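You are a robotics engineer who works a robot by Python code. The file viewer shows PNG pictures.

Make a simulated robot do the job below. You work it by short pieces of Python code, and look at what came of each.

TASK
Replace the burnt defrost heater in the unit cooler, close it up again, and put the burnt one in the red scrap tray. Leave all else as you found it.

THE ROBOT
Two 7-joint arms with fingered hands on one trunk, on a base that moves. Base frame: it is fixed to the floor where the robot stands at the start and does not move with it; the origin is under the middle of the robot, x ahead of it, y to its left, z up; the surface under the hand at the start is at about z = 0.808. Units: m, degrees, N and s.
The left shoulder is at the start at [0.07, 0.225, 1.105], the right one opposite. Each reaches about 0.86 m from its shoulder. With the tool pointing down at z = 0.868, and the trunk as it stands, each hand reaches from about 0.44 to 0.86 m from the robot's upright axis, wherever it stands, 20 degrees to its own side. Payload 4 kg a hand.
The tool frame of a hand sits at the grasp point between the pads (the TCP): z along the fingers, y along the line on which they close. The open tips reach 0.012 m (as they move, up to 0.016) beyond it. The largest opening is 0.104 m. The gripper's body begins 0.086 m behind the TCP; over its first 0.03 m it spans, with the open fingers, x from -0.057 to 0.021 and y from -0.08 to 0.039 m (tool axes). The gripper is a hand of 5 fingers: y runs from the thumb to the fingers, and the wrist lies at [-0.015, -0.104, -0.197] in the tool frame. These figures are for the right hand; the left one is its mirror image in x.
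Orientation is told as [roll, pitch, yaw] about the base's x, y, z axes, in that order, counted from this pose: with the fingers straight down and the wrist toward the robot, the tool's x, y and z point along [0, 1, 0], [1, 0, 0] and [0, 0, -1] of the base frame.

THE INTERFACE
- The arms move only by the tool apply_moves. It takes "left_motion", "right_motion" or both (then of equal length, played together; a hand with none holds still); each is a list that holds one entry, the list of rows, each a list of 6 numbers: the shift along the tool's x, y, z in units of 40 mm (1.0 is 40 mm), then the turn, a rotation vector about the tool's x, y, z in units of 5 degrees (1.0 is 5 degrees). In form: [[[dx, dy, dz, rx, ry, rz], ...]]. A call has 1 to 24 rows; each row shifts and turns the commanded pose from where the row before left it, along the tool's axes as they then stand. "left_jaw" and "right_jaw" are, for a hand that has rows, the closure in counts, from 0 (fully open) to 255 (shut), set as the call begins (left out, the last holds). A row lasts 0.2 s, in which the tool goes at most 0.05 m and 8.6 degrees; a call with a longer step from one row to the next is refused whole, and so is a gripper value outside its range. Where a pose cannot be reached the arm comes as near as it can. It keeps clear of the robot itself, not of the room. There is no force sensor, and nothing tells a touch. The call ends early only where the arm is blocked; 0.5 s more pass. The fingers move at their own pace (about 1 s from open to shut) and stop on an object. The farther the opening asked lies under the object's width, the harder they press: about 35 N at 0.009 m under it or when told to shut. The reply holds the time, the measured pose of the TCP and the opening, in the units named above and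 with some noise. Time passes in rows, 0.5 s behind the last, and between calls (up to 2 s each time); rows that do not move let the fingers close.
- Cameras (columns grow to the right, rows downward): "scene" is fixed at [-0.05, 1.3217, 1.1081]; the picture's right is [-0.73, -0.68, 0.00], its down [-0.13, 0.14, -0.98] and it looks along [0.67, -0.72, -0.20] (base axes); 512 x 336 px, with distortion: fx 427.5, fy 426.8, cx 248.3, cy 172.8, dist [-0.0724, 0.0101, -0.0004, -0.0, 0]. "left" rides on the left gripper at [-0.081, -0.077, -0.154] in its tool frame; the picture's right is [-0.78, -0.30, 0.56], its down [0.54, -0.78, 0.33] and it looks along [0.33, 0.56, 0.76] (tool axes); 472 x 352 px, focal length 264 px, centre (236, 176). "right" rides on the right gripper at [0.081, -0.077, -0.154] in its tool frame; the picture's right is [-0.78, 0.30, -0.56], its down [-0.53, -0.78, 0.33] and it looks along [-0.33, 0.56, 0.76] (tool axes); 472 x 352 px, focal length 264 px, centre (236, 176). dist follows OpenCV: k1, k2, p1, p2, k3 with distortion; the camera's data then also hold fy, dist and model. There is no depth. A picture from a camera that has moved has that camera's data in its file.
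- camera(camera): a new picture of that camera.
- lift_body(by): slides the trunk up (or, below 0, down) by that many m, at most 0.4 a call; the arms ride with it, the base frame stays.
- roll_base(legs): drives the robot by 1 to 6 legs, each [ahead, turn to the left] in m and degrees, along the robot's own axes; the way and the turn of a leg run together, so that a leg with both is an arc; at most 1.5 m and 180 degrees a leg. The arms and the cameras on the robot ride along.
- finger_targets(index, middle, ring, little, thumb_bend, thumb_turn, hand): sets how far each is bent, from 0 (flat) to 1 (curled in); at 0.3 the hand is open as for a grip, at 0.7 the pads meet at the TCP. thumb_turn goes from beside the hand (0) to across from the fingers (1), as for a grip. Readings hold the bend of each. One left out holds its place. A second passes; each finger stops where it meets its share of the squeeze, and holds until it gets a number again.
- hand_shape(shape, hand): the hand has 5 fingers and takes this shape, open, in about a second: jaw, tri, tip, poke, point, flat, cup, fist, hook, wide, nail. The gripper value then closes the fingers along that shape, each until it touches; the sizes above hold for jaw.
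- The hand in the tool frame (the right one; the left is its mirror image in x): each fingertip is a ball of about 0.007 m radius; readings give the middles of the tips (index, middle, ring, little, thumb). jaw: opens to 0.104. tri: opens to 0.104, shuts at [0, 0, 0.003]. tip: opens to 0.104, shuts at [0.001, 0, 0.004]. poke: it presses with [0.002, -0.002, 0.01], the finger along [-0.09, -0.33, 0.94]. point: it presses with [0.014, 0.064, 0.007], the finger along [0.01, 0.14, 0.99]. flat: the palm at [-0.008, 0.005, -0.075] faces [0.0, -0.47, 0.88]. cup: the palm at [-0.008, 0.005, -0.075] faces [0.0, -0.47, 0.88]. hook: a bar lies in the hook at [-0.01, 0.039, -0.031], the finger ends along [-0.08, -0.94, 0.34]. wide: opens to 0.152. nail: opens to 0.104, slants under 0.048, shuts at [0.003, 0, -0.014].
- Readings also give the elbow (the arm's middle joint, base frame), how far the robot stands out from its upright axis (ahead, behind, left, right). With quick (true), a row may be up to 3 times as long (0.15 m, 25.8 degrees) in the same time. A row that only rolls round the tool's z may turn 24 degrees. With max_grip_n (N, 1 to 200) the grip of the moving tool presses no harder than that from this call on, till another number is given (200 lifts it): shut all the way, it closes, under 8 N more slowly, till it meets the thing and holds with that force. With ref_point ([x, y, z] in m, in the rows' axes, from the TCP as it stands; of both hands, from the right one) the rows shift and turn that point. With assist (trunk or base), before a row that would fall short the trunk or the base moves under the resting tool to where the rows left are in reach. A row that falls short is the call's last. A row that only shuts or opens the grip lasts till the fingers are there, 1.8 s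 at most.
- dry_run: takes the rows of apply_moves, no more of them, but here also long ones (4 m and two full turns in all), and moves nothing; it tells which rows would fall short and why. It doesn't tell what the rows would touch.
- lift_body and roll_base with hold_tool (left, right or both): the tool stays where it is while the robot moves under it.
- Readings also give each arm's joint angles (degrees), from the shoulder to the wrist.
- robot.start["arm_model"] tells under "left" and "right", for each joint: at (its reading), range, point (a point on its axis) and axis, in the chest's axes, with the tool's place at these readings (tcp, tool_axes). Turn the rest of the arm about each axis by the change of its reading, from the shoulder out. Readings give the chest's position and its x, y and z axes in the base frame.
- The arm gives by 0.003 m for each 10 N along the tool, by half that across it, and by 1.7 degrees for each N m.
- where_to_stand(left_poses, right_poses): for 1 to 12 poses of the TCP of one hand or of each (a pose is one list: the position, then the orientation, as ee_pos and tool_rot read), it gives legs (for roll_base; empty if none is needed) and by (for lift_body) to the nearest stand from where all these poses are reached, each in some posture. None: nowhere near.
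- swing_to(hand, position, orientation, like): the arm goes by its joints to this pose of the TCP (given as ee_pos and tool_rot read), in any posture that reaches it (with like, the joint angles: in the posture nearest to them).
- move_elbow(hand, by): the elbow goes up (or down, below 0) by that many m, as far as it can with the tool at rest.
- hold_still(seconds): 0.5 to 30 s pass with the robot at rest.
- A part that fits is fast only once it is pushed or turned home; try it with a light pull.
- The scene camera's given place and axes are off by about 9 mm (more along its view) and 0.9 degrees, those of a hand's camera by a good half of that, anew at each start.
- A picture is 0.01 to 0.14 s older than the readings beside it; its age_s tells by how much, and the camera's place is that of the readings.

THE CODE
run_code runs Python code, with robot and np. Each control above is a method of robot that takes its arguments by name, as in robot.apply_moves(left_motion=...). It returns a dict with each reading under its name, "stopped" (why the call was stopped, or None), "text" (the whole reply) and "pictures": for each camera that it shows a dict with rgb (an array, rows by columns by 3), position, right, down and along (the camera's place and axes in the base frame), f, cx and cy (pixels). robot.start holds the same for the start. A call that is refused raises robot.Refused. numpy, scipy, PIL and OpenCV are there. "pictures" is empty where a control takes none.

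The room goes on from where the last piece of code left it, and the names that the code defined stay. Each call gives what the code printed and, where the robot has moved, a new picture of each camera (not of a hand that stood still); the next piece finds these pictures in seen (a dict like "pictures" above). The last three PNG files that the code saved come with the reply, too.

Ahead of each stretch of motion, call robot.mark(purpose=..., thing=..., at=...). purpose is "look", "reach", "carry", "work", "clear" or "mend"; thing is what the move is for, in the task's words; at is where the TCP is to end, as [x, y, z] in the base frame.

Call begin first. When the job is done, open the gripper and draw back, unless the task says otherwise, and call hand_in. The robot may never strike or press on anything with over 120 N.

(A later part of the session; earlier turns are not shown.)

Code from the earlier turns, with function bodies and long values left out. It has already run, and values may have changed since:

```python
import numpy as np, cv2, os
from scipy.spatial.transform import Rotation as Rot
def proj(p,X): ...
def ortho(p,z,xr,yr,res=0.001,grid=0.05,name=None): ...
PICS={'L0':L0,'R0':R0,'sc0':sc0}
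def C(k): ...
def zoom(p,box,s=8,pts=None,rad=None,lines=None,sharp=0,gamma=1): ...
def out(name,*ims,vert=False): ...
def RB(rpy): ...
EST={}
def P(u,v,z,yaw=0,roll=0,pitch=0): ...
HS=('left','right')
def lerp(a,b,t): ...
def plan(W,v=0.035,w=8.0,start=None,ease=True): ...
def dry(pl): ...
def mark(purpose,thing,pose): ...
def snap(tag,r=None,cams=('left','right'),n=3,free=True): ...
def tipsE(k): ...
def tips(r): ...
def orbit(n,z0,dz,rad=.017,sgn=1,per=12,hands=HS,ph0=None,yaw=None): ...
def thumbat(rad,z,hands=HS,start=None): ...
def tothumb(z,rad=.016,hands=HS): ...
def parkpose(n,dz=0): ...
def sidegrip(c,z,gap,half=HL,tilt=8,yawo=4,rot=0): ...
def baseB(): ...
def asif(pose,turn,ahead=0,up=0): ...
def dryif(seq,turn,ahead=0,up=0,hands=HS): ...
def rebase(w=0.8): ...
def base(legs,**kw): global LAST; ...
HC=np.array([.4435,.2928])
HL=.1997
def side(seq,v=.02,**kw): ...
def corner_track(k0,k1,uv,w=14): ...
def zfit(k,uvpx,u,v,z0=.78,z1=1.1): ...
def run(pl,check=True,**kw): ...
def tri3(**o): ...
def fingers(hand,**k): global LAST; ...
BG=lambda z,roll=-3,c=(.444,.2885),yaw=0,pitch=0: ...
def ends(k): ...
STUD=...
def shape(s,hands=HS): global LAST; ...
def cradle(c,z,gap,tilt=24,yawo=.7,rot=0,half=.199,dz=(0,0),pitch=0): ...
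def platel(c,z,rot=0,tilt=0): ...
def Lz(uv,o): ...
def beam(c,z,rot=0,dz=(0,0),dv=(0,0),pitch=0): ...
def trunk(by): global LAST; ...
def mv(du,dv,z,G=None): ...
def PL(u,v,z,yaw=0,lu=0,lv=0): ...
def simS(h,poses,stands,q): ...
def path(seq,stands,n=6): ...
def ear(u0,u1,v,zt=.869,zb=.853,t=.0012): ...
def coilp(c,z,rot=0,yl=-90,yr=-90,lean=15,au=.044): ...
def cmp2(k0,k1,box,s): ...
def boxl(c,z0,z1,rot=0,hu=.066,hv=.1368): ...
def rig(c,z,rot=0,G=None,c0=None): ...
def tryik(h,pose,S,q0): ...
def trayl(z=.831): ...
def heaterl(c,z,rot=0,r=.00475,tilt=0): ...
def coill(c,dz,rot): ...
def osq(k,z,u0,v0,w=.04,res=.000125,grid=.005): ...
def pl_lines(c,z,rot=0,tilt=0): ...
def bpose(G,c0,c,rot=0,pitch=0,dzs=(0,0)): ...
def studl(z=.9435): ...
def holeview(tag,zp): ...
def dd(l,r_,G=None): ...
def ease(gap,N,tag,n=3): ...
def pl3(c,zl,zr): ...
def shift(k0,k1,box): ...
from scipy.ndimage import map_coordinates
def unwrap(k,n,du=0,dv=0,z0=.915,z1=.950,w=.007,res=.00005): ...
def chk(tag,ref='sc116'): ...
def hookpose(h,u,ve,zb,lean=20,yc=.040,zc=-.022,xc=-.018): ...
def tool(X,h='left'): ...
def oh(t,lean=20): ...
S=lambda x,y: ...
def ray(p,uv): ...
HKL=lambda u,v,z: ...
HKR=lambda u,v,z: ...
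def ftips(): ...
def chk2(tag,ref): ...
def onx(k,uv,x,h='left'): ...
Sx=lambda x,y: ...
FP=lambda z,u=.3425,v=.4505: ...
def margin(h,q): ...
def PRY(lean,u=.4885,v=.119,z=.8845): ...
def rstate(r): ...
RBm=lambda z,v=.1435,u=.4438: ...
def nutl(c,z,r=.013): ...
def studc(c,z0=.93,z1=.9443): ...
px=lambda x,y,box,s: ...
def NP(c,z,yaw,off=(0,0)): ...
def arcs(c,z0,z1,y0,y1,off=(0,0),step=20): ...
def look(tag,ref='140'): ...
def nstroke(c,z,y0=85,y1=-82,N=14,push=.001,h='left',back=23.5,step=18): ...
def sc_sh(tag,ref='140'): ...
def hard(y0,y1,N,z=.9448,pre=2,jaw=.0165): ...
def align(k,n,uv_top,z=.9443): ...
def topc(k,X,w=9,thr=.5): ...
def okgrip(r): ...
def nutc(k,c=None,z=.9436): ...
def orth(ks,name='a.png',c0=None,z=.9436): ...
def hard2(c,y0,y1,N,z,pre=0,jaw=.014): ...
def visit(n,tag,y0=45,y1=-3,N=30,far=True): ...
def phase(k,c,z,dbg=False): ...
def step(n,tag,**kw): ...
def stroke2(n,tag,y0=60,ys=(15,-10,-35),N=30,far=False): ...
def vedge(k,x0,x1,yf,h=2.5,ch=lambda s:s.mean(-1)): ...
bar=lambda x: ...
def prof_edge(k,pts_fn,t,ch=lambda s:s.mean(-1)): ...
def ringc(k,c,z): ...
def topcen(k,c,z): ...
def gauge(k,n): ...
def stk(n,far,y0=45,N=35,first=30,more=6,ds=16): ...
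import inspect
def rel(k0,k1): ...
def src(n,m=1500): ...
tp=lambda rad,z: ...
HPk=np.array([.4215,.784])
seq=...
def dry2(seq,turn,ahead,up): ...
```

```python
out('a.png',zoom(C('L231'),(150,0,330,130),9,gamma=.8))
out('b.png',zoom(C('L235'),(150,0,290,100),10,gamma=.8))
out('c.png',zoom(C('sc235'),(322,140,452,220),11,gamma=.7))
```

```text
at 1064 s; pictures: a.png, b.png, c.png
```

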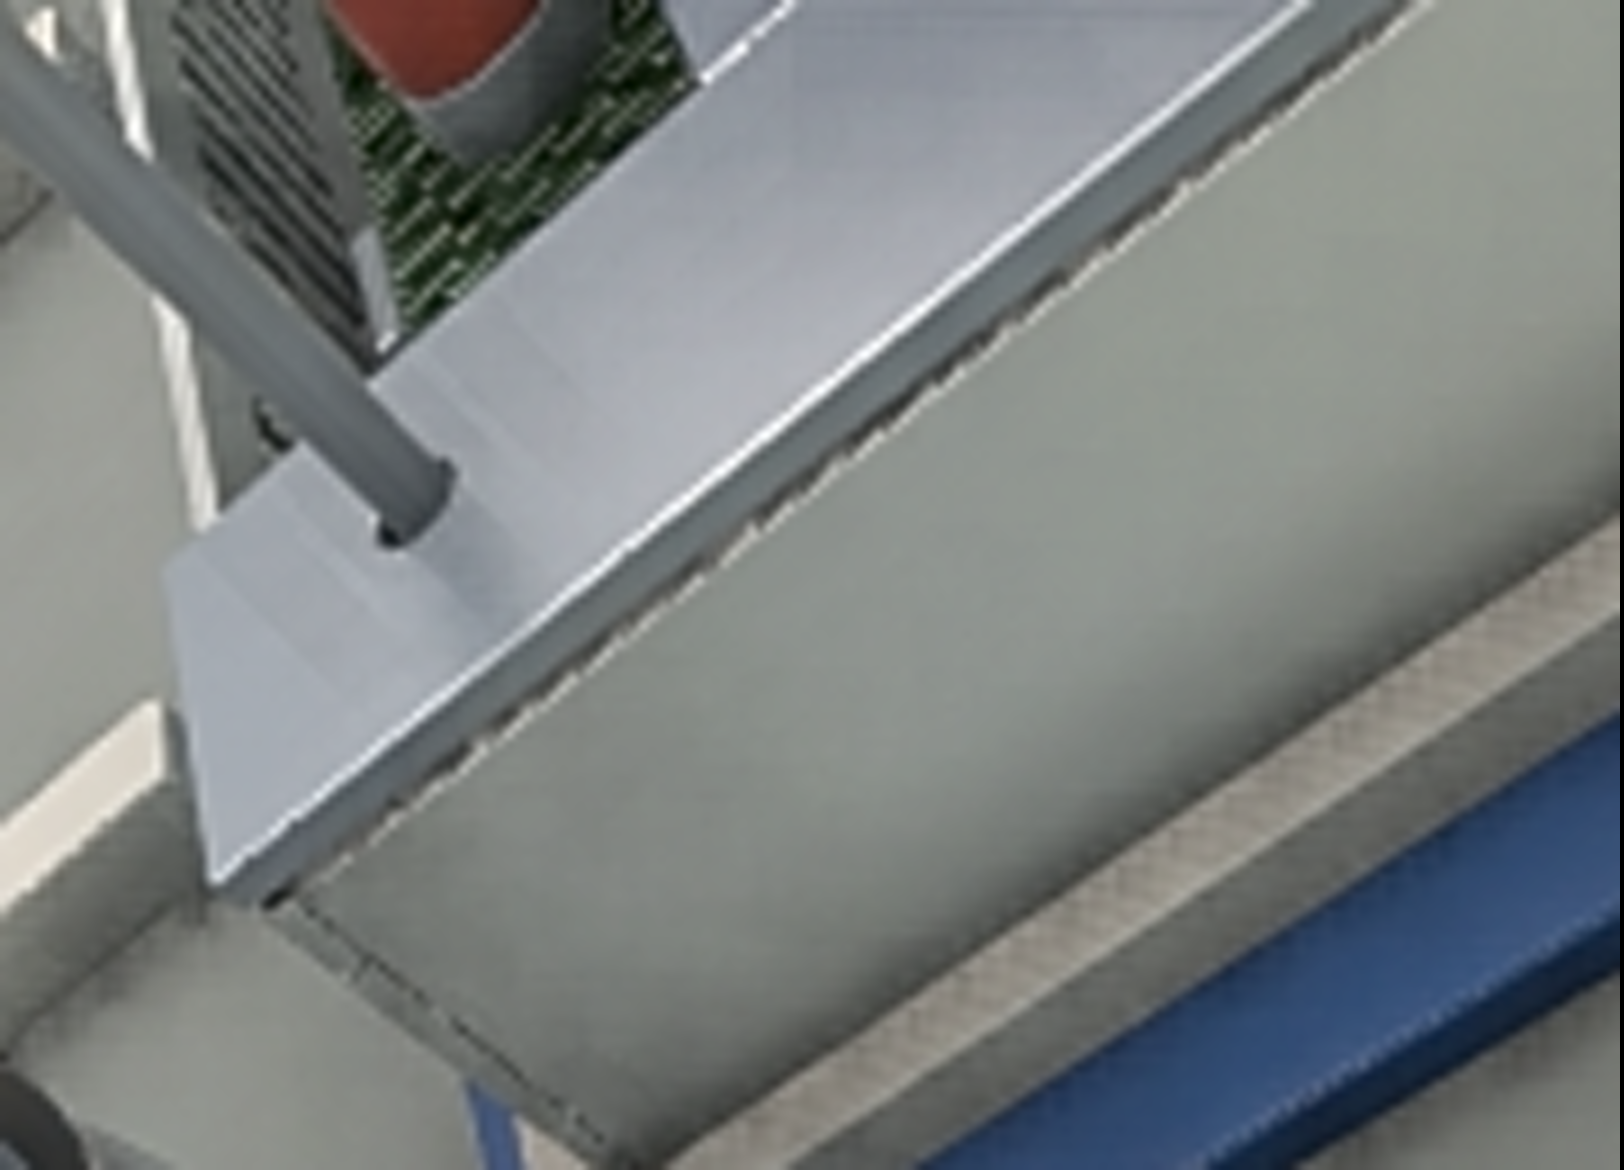

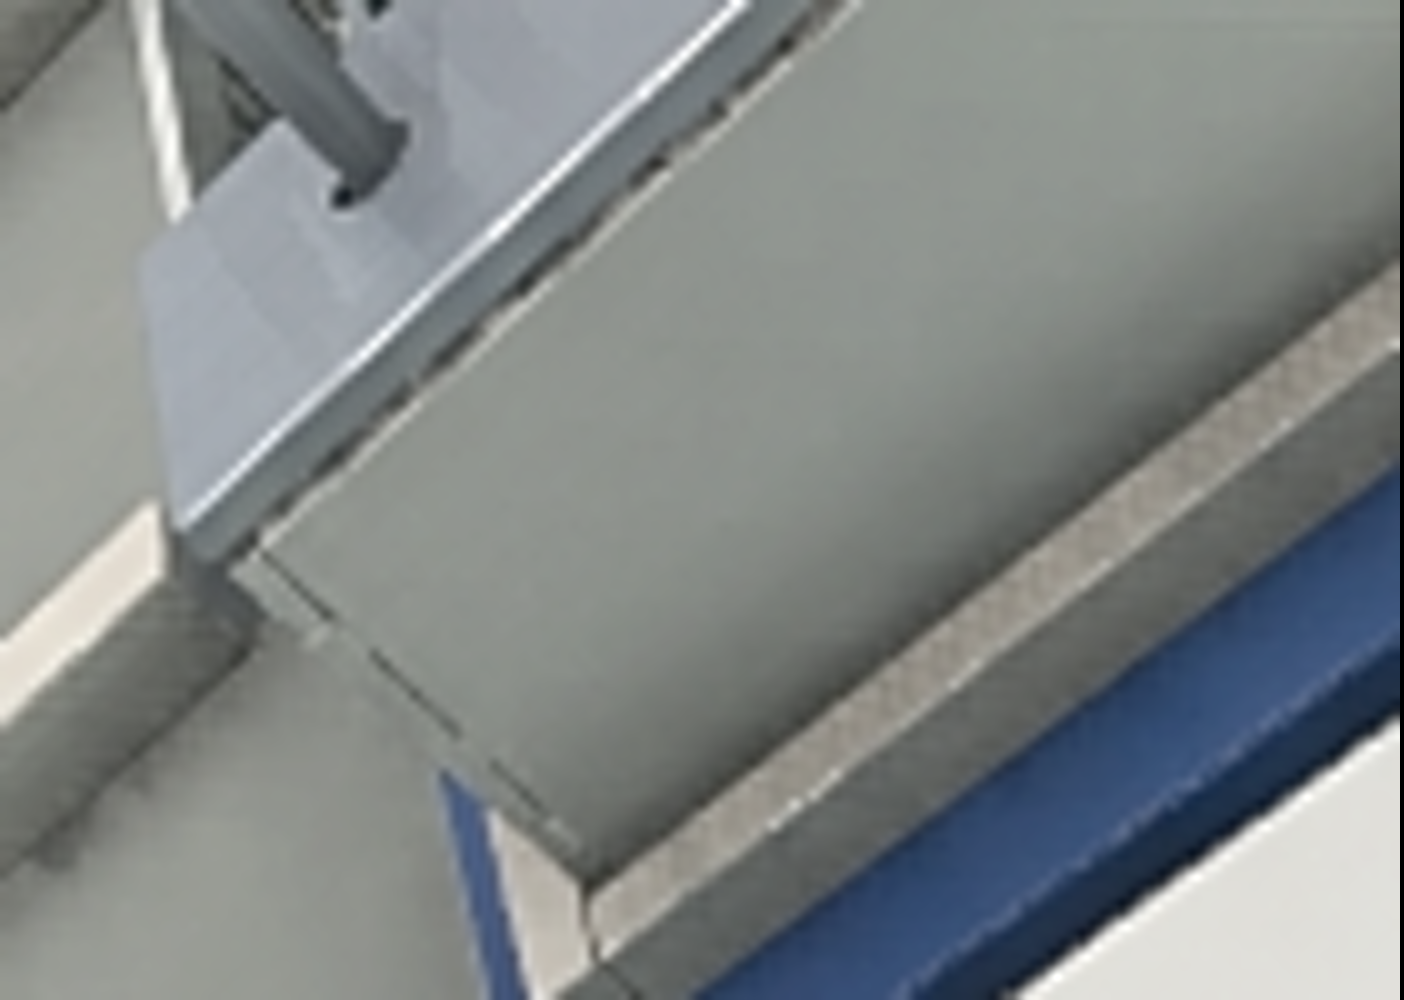

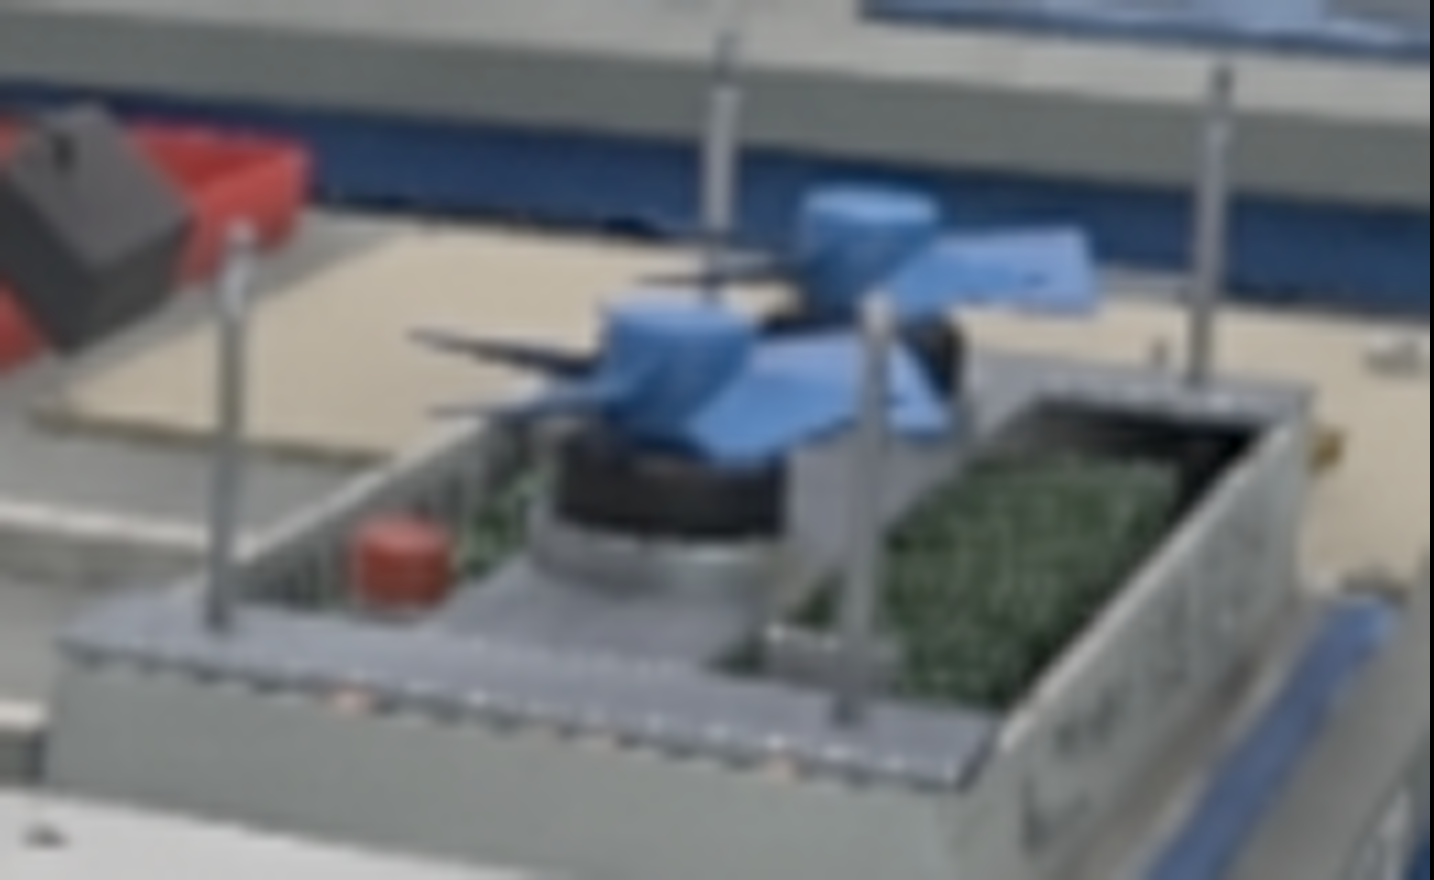

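```python
TURN,UP=14,-.10
g=sidegrip(HPk,.93,.010,rot=.55); pre={h:asif(g[h],TURN,0,UP) for h in HS}
W={'left':[P(.5415,.6205,.84,-85),P(.545,.625,.95,-85),lerp((np.array([.56,.68,1.02]),RB([0,0,-85])),pre['left'],.25),pre['left']],
   'right':[lerp(EST['right'],pre['right'],.05),lerp(EST['right'],pre['right'],.3),lerp(EST['right'],pre['right'],.55),pre['right']]}
pl=plan(W,v=[.015,.035,.04,.04],w=8.4); dry(pl); print({h:pre[h][0] for h in HS})
mark('reach','housing of the unit cooler',sidegrip(HPk,.832,.002)['right'])
r=run(pl); shape('jaw')
r=base([[0,TURN]]); r=trunk(UP)
snap(236,cams=('left','right','scene'),n=4,free=False)
for h in HS: print(h,PICS[h[0].upper()+'236']['est'][0],g[h][0])
```

```text
every row is in reach
{'left': array([0.5749, 0.8725, 1.0324]), 'right': array([0.4723, 0.4437, 1.0324])}
l [0.5755 0.8727 1.033 ] [-8.2 -0.1 -9.4] err mm [0.6 0.2 0.6] [-0.2 -0.1  0. ] gap 0.0398 bend [0.54, 0.54, 0.95, 0.96, 0.55]
r [0.4698 0.4429 1.0341] [  7.9   0.1 -17.3] err mm [-2.5 -0.7  1.7] [-0.1  0.1  0.2] gap 0.0727 bend [0.42, 0.93, 0.95, 0.96, 0.42]
left [0.3, 0.31, 0.36, 0.41, 0.36, 0.98] [[-6.8, 57.7, 3.6], [11.0, 57.3, 4.2], [27.8, 51.3, 2.6], [43.8, 47.9, -14.6], [0.3, -58.1, 0.9]]
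right [0.3, 0.35, 0.35, 0.41, 0.33, 0.97] [[5.5, 57.6, 3.2], [-11.2, 51.8, 4.5], [-27.1, 53.6, 2.1], [-44.0, 47.9, -14.9], [0.3, -58.8, 2.3]]
l [0.4199 1.0031 1.0333] err [ 1.4 -0.7  0.8]
r [0.4224 0.5618 1.0336] err [ 1.1 -0.7  0.8]
base [-0.0417  0.3032  1.2778] 13.94 None
l [0.4202 1.0038 0.9335] err [1.  0.3 0.6]
r [0.4214 0.5616 0.9347] err [-0.5 -0.5  1.5]
chest 1.2774 -> 1.1764 None
left [0.4196 1.0035 0.9339] [0.4191 1.0044 0.9324]
right [0.4223 0.5616 0.9338] [0.4234 0.5636 0.9324]
at 1074 s; pictures: scene, right, left
```

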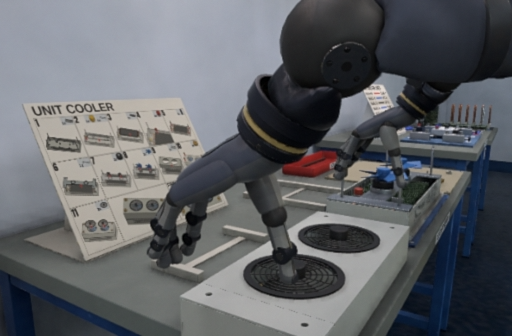

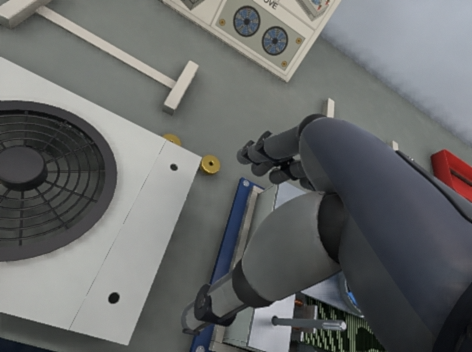

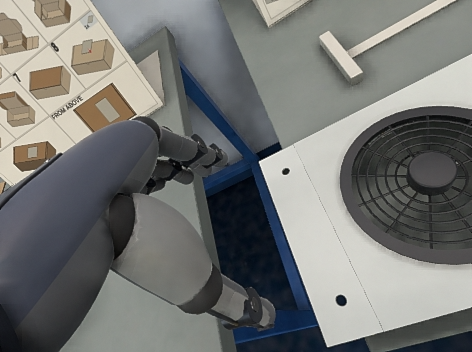

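```python
def holefit(k,c,z,r0=.0039,dbg=False):
    p=C(k); g=cv2.cvtColor(p['rgb'],cv2.COLOR_RGB2GRAY).astype(float); c=np.array(c,float)
    res=.0002; U,V=np.meshgrid(np.arange(-.010,.0101,res),np.arange(-.010,.0101,res),indexing='ij')
    uv=proj(p,np.c_[c[0]+U.ravel(),c[1]+V.ravel(),np.full(U.size,z)]); im=map_coordinates(g,[uv[:,1],uv[:,0]],order=1,mode='nearest').reshape(U.shape)
    bg=np.median(im); d=np.clip(np.abs(bg-im)/bg,0,.35); K=(np.hypot(*np.mgrid[-20:21,-20:21])*res<r0).astype(float)
    s=cv2.filter2D(d,-1,K); i,j=np.unravel_index(s.argmax(),s.shape); c=c+[U[i,j],V[i,j]]
    for _ in range(2):
        rr=np.arange(.0062,.0015,-.00005); pts=[]
        for a in np.radians(np.arange(0,360,10)):
            X=np.c_[c[0]+rr*np.cos(a),c[1]+rr*np.sin(a),np.full(len(rr),z)]; uv=proj(p,X); s=map_coordinates(g,[uv[:,1],uv[:,0]],order=1,mode='nearest')
            b=np.median(s[:10]); lo=s[:75].min()
            if b-lo<18: continue
            i=np.argmax(s<(b+lo)/2); pts.append(X[i,:2])
        pts=np.array(pts)
        from scipy.optimize import least_squares
        o=least_squares(lambda x:np.linalg.norm(pts-x[:2],axis=1)-x[2],np.r_[c,r0],loss='soft_l1',f_scale=.0002); c=o.x[:2]
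    return c,o.x[2],len(pts)
def hmodel(c,yaw):
    Rz=Rot.from_euler('z',yaw,degrees=True).as_matrix()[:2,:2]
    return {n:np.array(c)+Rz@np.array([su*.060,sv*.178]) for n,su,sv in (('FL',1,1),('NL',-1,1),('FR',1,-1),('NR',-1,-1))}
H0=hmodel(HPk,.55); HM={}
for n in H0:
    k=('L' if n[1]=='L' else 'R')+'236'; HM[n],rad,m=holefit(k,H0[n],.863); print(n,np.round(HM[n],4),np.round((HM[n]-H0[n])*1000,1),round(rad*1000,2),m)
ims=[]
for k,n in (('R224','NR'),('R224','FR'),('R236','NL'),('R55','NR'),('R55','FR')):
    s=STUD[n]; im=ortho(C(k),.9443,(s[0]-.008,s[0]+.008),(s[1]-.008,s[1]+.008),res=.00005,grid=.002); cv2.putText(im,k+n,(100,300),0,.8,(0,255,0),2); ims.append(im[:320,:320])
out('a.png',*ims)
```

```text
FL [0.4794 0.9636] [-0.4  1. ] 3.61 36
NL [0.3597 0.9623] [-0.1  0.9] 3.72 36
FR [0.4826 0.6069] [-0.6  0.3] 3.56 36
NR [0.3627 0.6054] [-0.6  0. ] 3.67 36
at 1074 s; pictures: a.png
```

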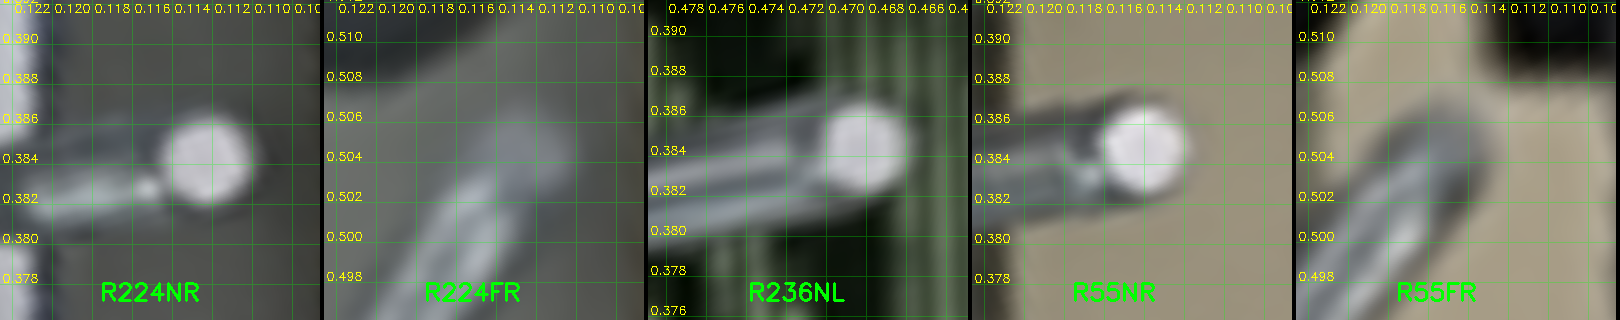

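```python
from scipy.optimize import least_squares
HPk=np.array([.4211,.7846]); ST={'FL':np.array([.5038,.4701]),'NL':np.array([.3842,.4699]),'FR':np.array([.5041,.1127]),'NR':np.array([.3841,.1125])}
for h in HS: EST[h]=PICS[h[0].upper()+'236']['est']
HB={n:np.array([su*.05995,sv*.1783,0]) for n,su,sv in (('FL',1,1),('NL',-1,1),('FR',1,-1),('NR',-1,-1))}
def hpose(tag,c,z,yaw=0,pr=True):
    x=np.r_[c,z,0,0,yaw]
    def pts(x): R=Rot.from_euler('xyz',x[3:],degrees=True).as_matrix(); return {n:x[:3]+R@HB[n] for n in HB}
    for it in range(2):
        Q=pts(x); ob={}
        for n in HB:
            k=('L' if n[1]=='L' else 'R')+tag; cc,rad,m=holefit(k,Q[n][:2],Q[n][2],.0036); ob[n]=(k,proj(C(k),np.r_[cc,Q[n][2]])[0],rad,m)
        def f(y):
            Q=pts(y[:6]); o=[]
            for n,(k,uv,_,_) in ob.items(): o+=list((proj(C(k),Q[n]+(y[6:9] if n[1]=='L' else y[9:12]))[0]-uv)/.25)
            return np.r_[o,y[6:]/.0006,y[3]/2,y[4]/2]
        s=least_squares(f,np.r_[x,np.zeros(6)],x_scale=np.r_[[.001]*3,[.3]*3,[.001]*6]); x=s.x[:6]
    Q=pts(x)
    if pr: print(tag,'centre',np.round(x[:3],4),'rpy',np.round(x[3:],2),'cost',round(s.cost,1),'rad',[round(o[2]*1000,1) for o in ob.values()])
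    return x,Q
x,Q=hpose('236',HPk,.863,.5)
mark('reach','housing of the unit cooler',sidegrip(HPk,.832,.002,rot=.5)['right'])
G=lambda c,z,gap=-.0105,rot=0:sidegrip(np.array(c),z,gap,half=HL,rot=rot)
r=side([G(HPk,.90,.008,.5),G(HPk,.845,.007,.5),G(HPk,.832,.003,.5)],v=[.02,.02,.01],jaw=0,max_grip_n=200); tips(r)
snap(237,cams=('left','right'),n=3); x,Q=hpose('237',HPk,.863,.5)
out('a.png',zoom(C('L237'),(150,60,420,352),3),zoom(C('R237'),(52,60,322,352),3))
```

```text
236 centre [0.4211 0.7845 0.8634] rpy [-0.02  0.41  0.6 ] cost 0.6 rad [np.float64(3.6), np.float64(3.7), np.float64(3.6), np.float64(3.7)]
l [0.419  0.9971 0.8334] [-8.2 -0.3  4.3] err mm [-0.  -1.1 -1. ] [-0.2 -0.3 -0.2] gap 0.0954 bend [0.31, 0.3, 0.3, 0.31, 0.36]
r [0.4221 0.5714 0.8339] [ 8.   0.3 -3.3] err mm [-0.7  0.3 -0.5] [0.  0.3 0.2] gap 0.1038 bend [0.3, 0.3, 0.3, 0.3, 0.3]
   l tips mm [[-5.7, 56.7, 3.2], [10.5, 60.1, 3.3], [0.2, -59.3, 1.7]]
   r tips mm [[6.6, 58.7, 3.1], [-10.6, 59.3, 3.5], [0.3, -58.8, 2.3]]
237 centre [0.4215 0.784  0.8626] rpy [ 0.04 -0.07  0.67] cost 0.0 rad [np.float64(3.7), np.float64(3.8), np.float64(3.6), np.float64(3.7)]
at 1076 s; pictures: scene, right, left, a.png
```

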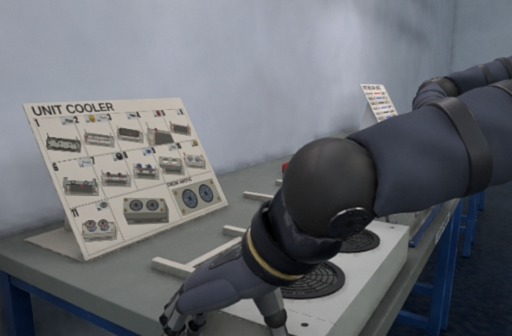

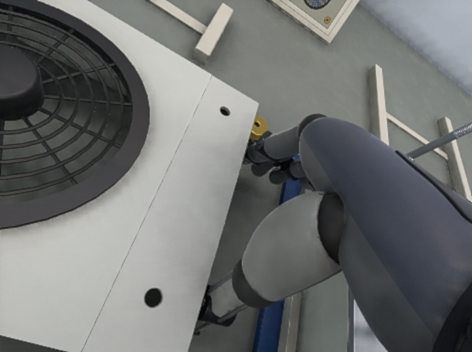

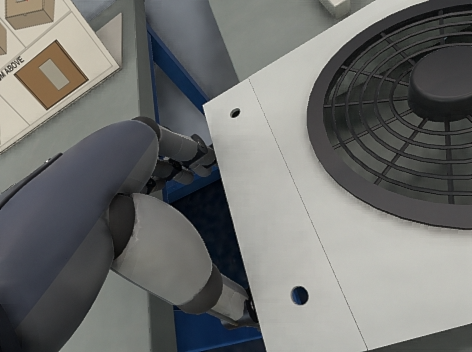

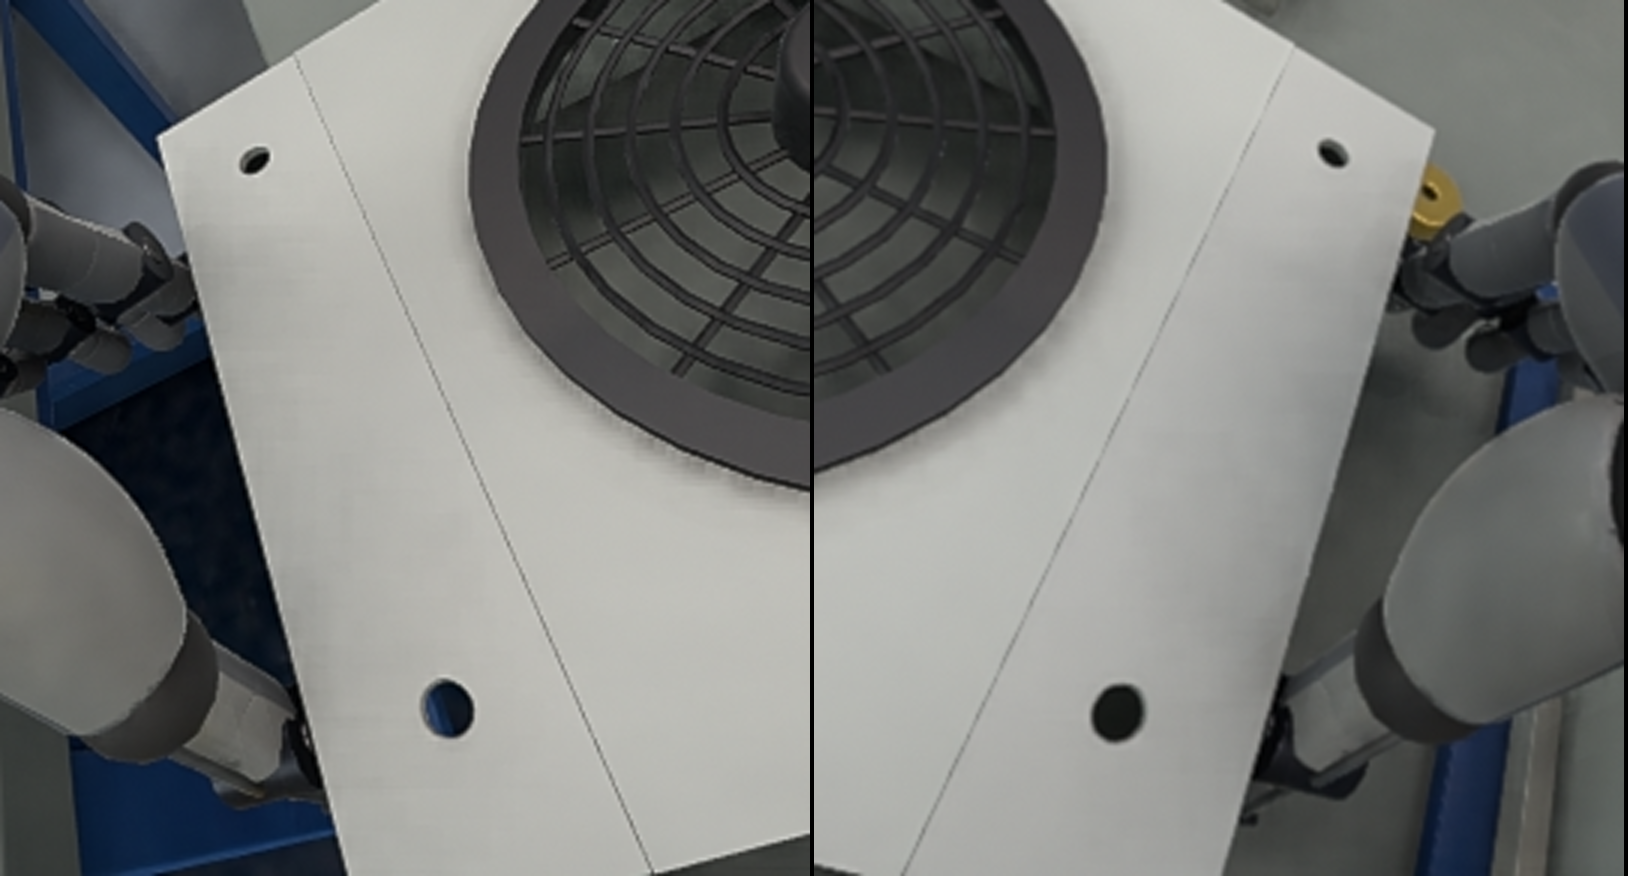

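```python
HPk=np.array([.4214,.7843])
mark('carry','housing of the unit cooler',G([.444,.2913],.898)['right'])
r=side([G(HPk,.832,-.0105,.6),G(HPk,.856,-.0105,.6)],v=[.005,.007],free=False); tips(r)
snap(238,cams=('left','right'),n=2,free=False); x,Q=hpose('238',HPk-[.002,0],.881,.6)
dz=x[2]-.856; print('top above tips',dz)
if dz>.02 and max(abs(x[3]),abs(x[4]))<2.5:
    tgt=np.array([.4440,.2913]); c1=tgt-(x[:2]-HPk); rot=.6-x[5]; zt=.9443+.013-dz+.002
    seq=[G(HPk+[0,-.003],.90,rot=.6),G(HPk+[.005,-.04],1.0,rot=.6),G(c1+[0,.25],1.012,rot=rot),G(c1,1.008,rot=rot),G(c1,.985,rot=rot),G(c1,zt,rot=rot)]
    r=side(seq,v=[.015,.025,.032,.03,.02,.014],free=False); tips(r)
    snap(239,cams=('left','right','scene'),n=2,free=False); x,Q=hpose('239',tgt,.957,0)
    for n in Q: print(n,np.round((Q[n][:2]-ST[n])*1000,1),round(Q[n][2],4))
def peek(tag,Q,name='a.png'):
    ims=[]
    for n in ('FL','NL','FR','NR'):
        k=('L' if n[1]=='L' else 'R')+tag; s=ST[n]; im=ortho(C(k),.9443,(s[0]-.010,s[0]+.010),(s[1]-.010,s[1]+.010),res=.00005,grid=0)[:400,:400].copy()
        cv2.circle(im,(200,200),46,(0,255,0),1); cv2.putText(im,k+n,(5,25),0,.8,(255,0,0),2); ims.append(im)
    out(name,*ims)
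if 'L239' in PICS: peek('239',Q)
```

```text
l [0.4155 0.9922 0.8558] [-7.6  0.5  4.9] err mm [-3.5  7.9 -2.6] [0.4 0.5 0.3] gap 0.0956 bend [0.3, 0.3, 0.3, 0.31, 0.34]
r [0.4256 0.578  0.853 ] [ 7.5 -0.3 -3.3] err mm [ 2.3 -6.3 -5.4] [-0.5 -0.3  0.1] gap 0.096 bend [0.31, 0.3, 0.3, 0.3, 0.34]
   l tips mm [[-5.5, 59.4, 2.8], [10.5, 60.1, 3.3], [3.7, -54.9, 1.5]]
   r tips mm [[6.6, 58.7, 3.1], [-10.6, 59.3, 3.5], [-2.1, -58.5, 0.7]]
238 centre [0.4234 0.7854 0.882 ] rpy [ 0.29 -0.06  0.68] cost 0.1 rad [np.float64(3.7), np.float64(3.9), np.float64(3.6), np.float64(3.9)]
top above tips 0.026047793662297924
l [0.4436 0.4959 0.9349] [-7.4  0.5  4.9] err mm [ 1.5  5.6 -0.7] [0.6 0.5 1. ] gap 0.0947 bend [0.36, 0.3, 0.3, 0.31, 0.34]
r [0.4414 0.0821 0.9349] [ 7.7 -0.1 -5.1] err mm [-0.1 -8.1 -0.7] [-0.3 -0.1 -1. ] gap 0.0951 bend [0.36, 0.3, 0.3, 0.3, 0.34]
   l tips mm [[-5.8, 50.7, 3.7], [10.5, 60.1, 3.3], [5.0, -54.5, 1.2]]
   r tips mm [[6.8, 49.9, 4.6], [-10.6, 59.3, 3.5], [-2.8, -54.6, 1.5]]
239 centre [0.4383 0.2896 0.9533] rpy [ 0.05 -5.03 -0.49] cost 3.8 rad [np.float64(4.0), np.float64(4.0), np.float64(3.8), np.float64(3.9)]
FL [-4.3 -2.7] 0.9587
NL [-4.1 -1.5] 0.9482
FR [-7.6 -1.9] 0.9584
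NR [-7.1 -0.7] 0.9479
at 1086 s; pictures: scene, right, left, a.png
```

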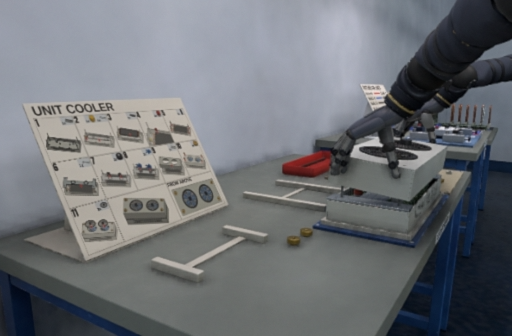

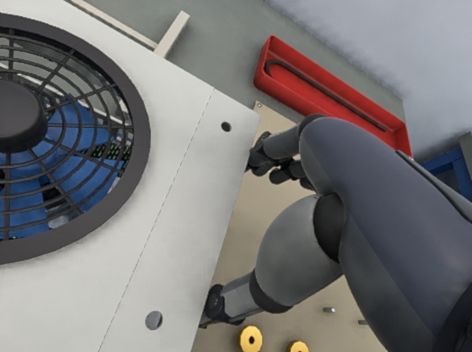

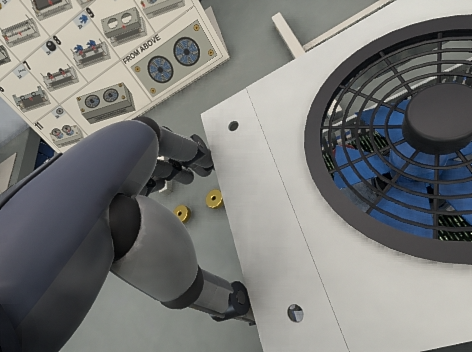

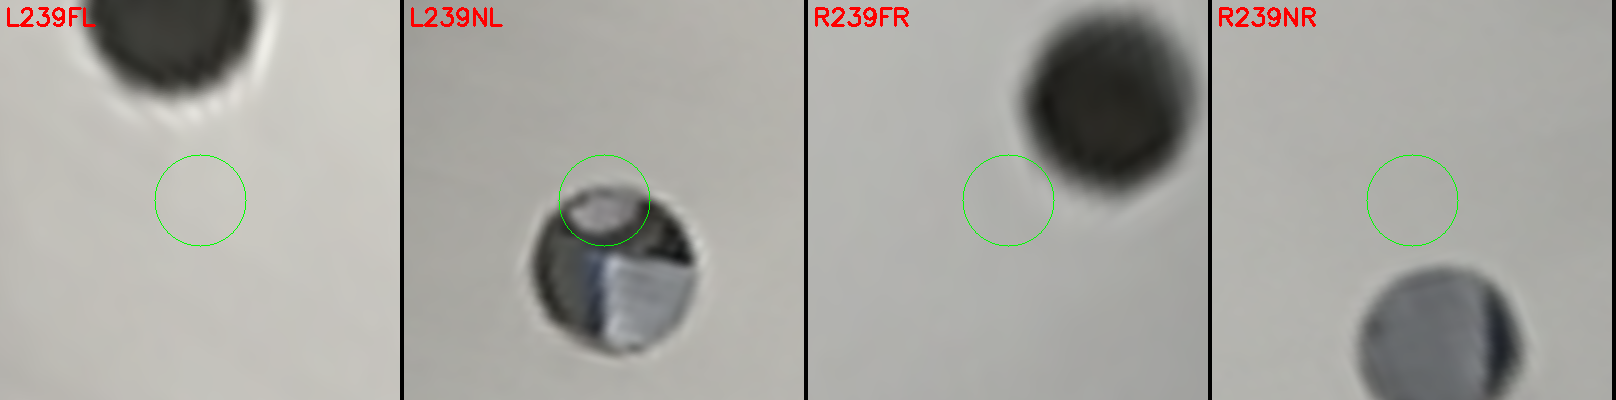

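```python
def moveH(x,xt,v=.004,w=1.5,lift=0):
    R0=Rot.from_euler('xyz',x[3:],degrees=True).as_matrix(); R1=Rot.from_euler('xyz',xt[3:],degrees=True).as_matrix(); D=R1@R0.T
    tg={h:(xt[:3]+D@(EST[h][0]-x[:3]),D@EST[h][1]) for h in HS}
    W={h:([(lerp(EST[h],tg[h],.5)[0]+[0,0,lift],lerp(EST[h],tg[h],.5)[1])] if lift else [])+[tg[h]] for h in HS}
    return run(plan(W,v=v,w=w),free=False,check=False)
def hrep(tag,x0):
    global x,Q
    snap(tag,cams=('left','right'),n=2,free=False); x,Q=hpose(str(tag),x0[:2],x0[2],x0[5])
    E={n:(Q[n][:2]-ST[n])*1000 for n in Q}; print({n:(np.round(E[n],1).tolist(),round(Q[n][2],4)) for n in Q}); return E
xt=np.array([.4440,.2913,.9520,0,-.8,0.0])
r=moveH(x,xt,lift=.002); tips(r)
E=hrep(240,xt)
peek('240',Q)
```

```text
l [0.4451 0.4985 0.9284] [-7.1  4.5  5.6] err mm [ 0.4  6.5 -5.6] [0.6 0.3 1.1] gap 0.0954 bend [0.36, 0.3, 0.3, 0.31, 0.34]
r [0.4493 0.0839 0.9313] [ 7.1  4.2 -4.8] err mm [ 1.6 -8.  -2.8] [-0.6  0.  -1.2] gap 0.0957 bend [0.36, 0.3, 0.3, 0.3, 0.34]
   l tips mm [[-6.9, 49.9, 5.0], [10.5, 60.1, 3.3], [5.0, -54.5, 1.2]]
   r tips mm [[6.1, 51.3, 4.6], [-10.6, 59.3, 3.5], [-4.2, -53.7, 2.5]]
240 centre [0.4435 0.2918 0.9482] rpy [-0.43 -1.7   0.21] cost 0.5 rad [np.float64(3.9), np.float64(3.9), np.float64(3.7), np.float64(3.9)]
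{'FL': ([-1.0, 0.3], np.float64(0.9487)), 'NL': ([-1.2, 0.0], np.float64(0.9451)), 'FR': ([-0.0, 1.1], np.float64(0.9513)), 'NR': ([0.1, 0.8], np.float64(0.9478))}
at 1090 s; pictures: scene, right, left, a.png
```

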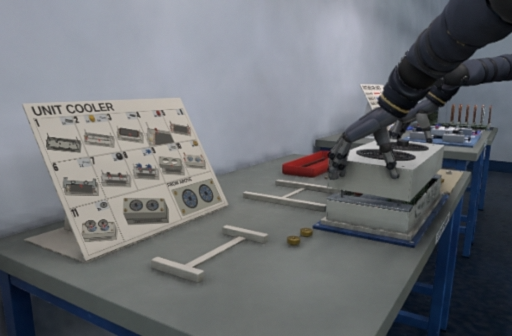

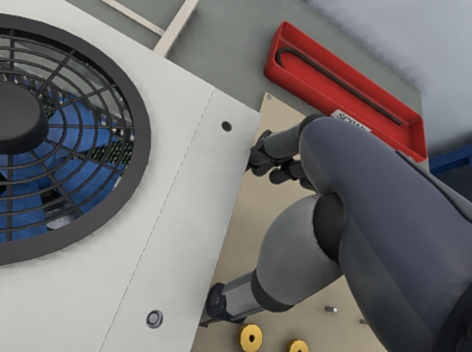

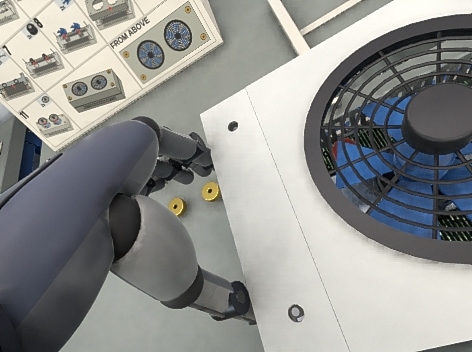

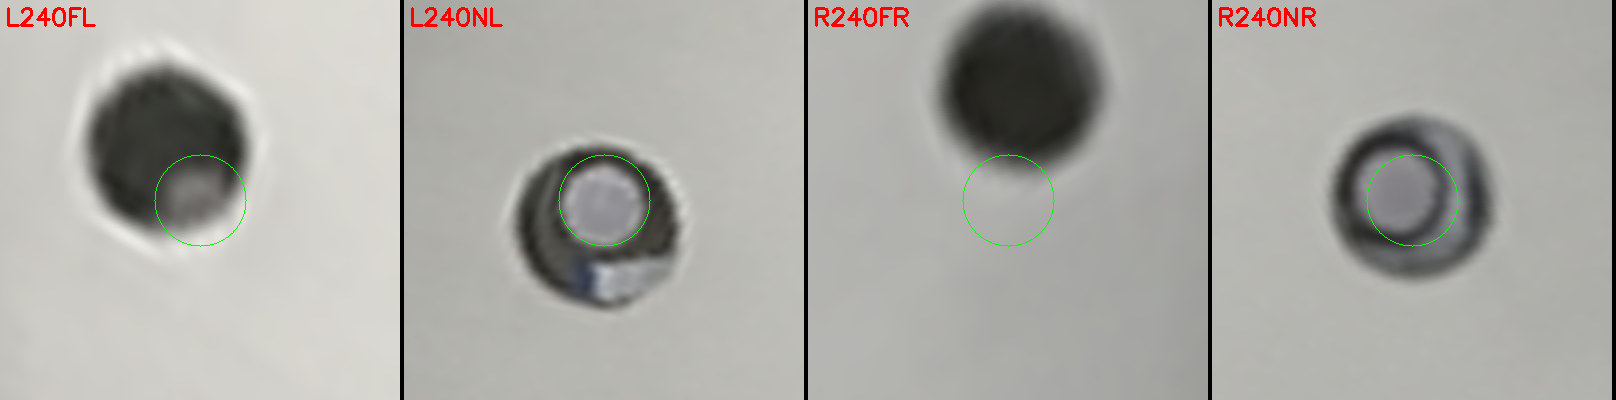

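```python
xt=np.array([.4440,.2917,.9400,0,-.3,0.05])
r=moveH(x,xt,v=.003); tips(r)
E=hrep(241,xt); peek('241',Q)
if max(Q[n][2] for n in Q)<.9432:
    xt=np.array([x[0],x[1],.9275-.006,0,0,x[5]])
    r=moveH(x,xt,v=.005); tips(r)
    snap(242,cams=('left','right','scene'),n=3,free=False)
    out('b.png',zoom(C('L242'),(150,60,420,352),3),zoom(C('R242'),(52,60,322,352),3))
    out('c.png',zoom(C('sc242'),(305,120,465,255),6,gamma=.8))
```

```text
l [0.4462 0.5006 0.9235] [-6.4  5.7  5.2] err mm [ 0.8  8.6 -3.8] [0.8 0.2 0.8] gap 0.0949 bend [0.37, 0.3, 0.3, 0.31, 0.34]
r [0.4484 0.0858 0.9221] [ 7.5  5.7 -4.8] err mm [ 1.2 -6.1 -2.3] [-0.5  0.1 -1. ] gap 0.0951 bend [0.37, 0.3, 0.3, 0.3, 0.34]
   l tips mm [[-4.7, 50.7, 4.2], [10.5, 60.1, 3.3], [4.3, -55.2, 0.7]]
   r tips mm [[4.9, 48.2, 4.7], [-10.6, 59.3, 3.5], [-3.3, -54.8, 0.8]]
241 centre [0.444  0.2921 0.9411] rpy [ 0.17 -0.1   0.04] cost 0.2 rad [np.float64(4.1), np.float64(4.1), np.float64(4.1), np.float64(4.1)]
{'FL': ([-0.0, 0.3], np.float64(0.9417)), 'NL': ([-0.3, 0.4], np.float64(0.9415)), 'FR': ([-0.1, 1.1], np.float64(0.9406)), 'NR': ([0.0, 1.2], np.float64(0.9404))}
l [0.4474 0.4987 0.908 ] [-6.9  5.5  5.3] err mm [2.  6.8 0.9] [ 0.5 -0.2  1. ] gap 0.0952 bend [0.37, 0.3, 0.3, 0.31, 0.34]
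r [0.4478 0.0852 0.9079] [ 7.6  5.2 -4.7] err mm [ 0.6 -6.6  2.5] [-0.3 -0.5 -0.9] gap 0.0957 bend [0.36, 0.3, 0.3, 0.3, 0.34]
   l tips mm [[-5.8, 49.2, 5.6], [10.5, 60.1, 3.3], [3.8, -56.0, 1.5]]
   r tips mm [[4.5, 49.7, 4.7], [-10.6, 59.3, 3.5], [-3.3, -54.8, 0.8]]
at 1096 s; pictures: scene, right, left, a.png, b.png, c.png
```

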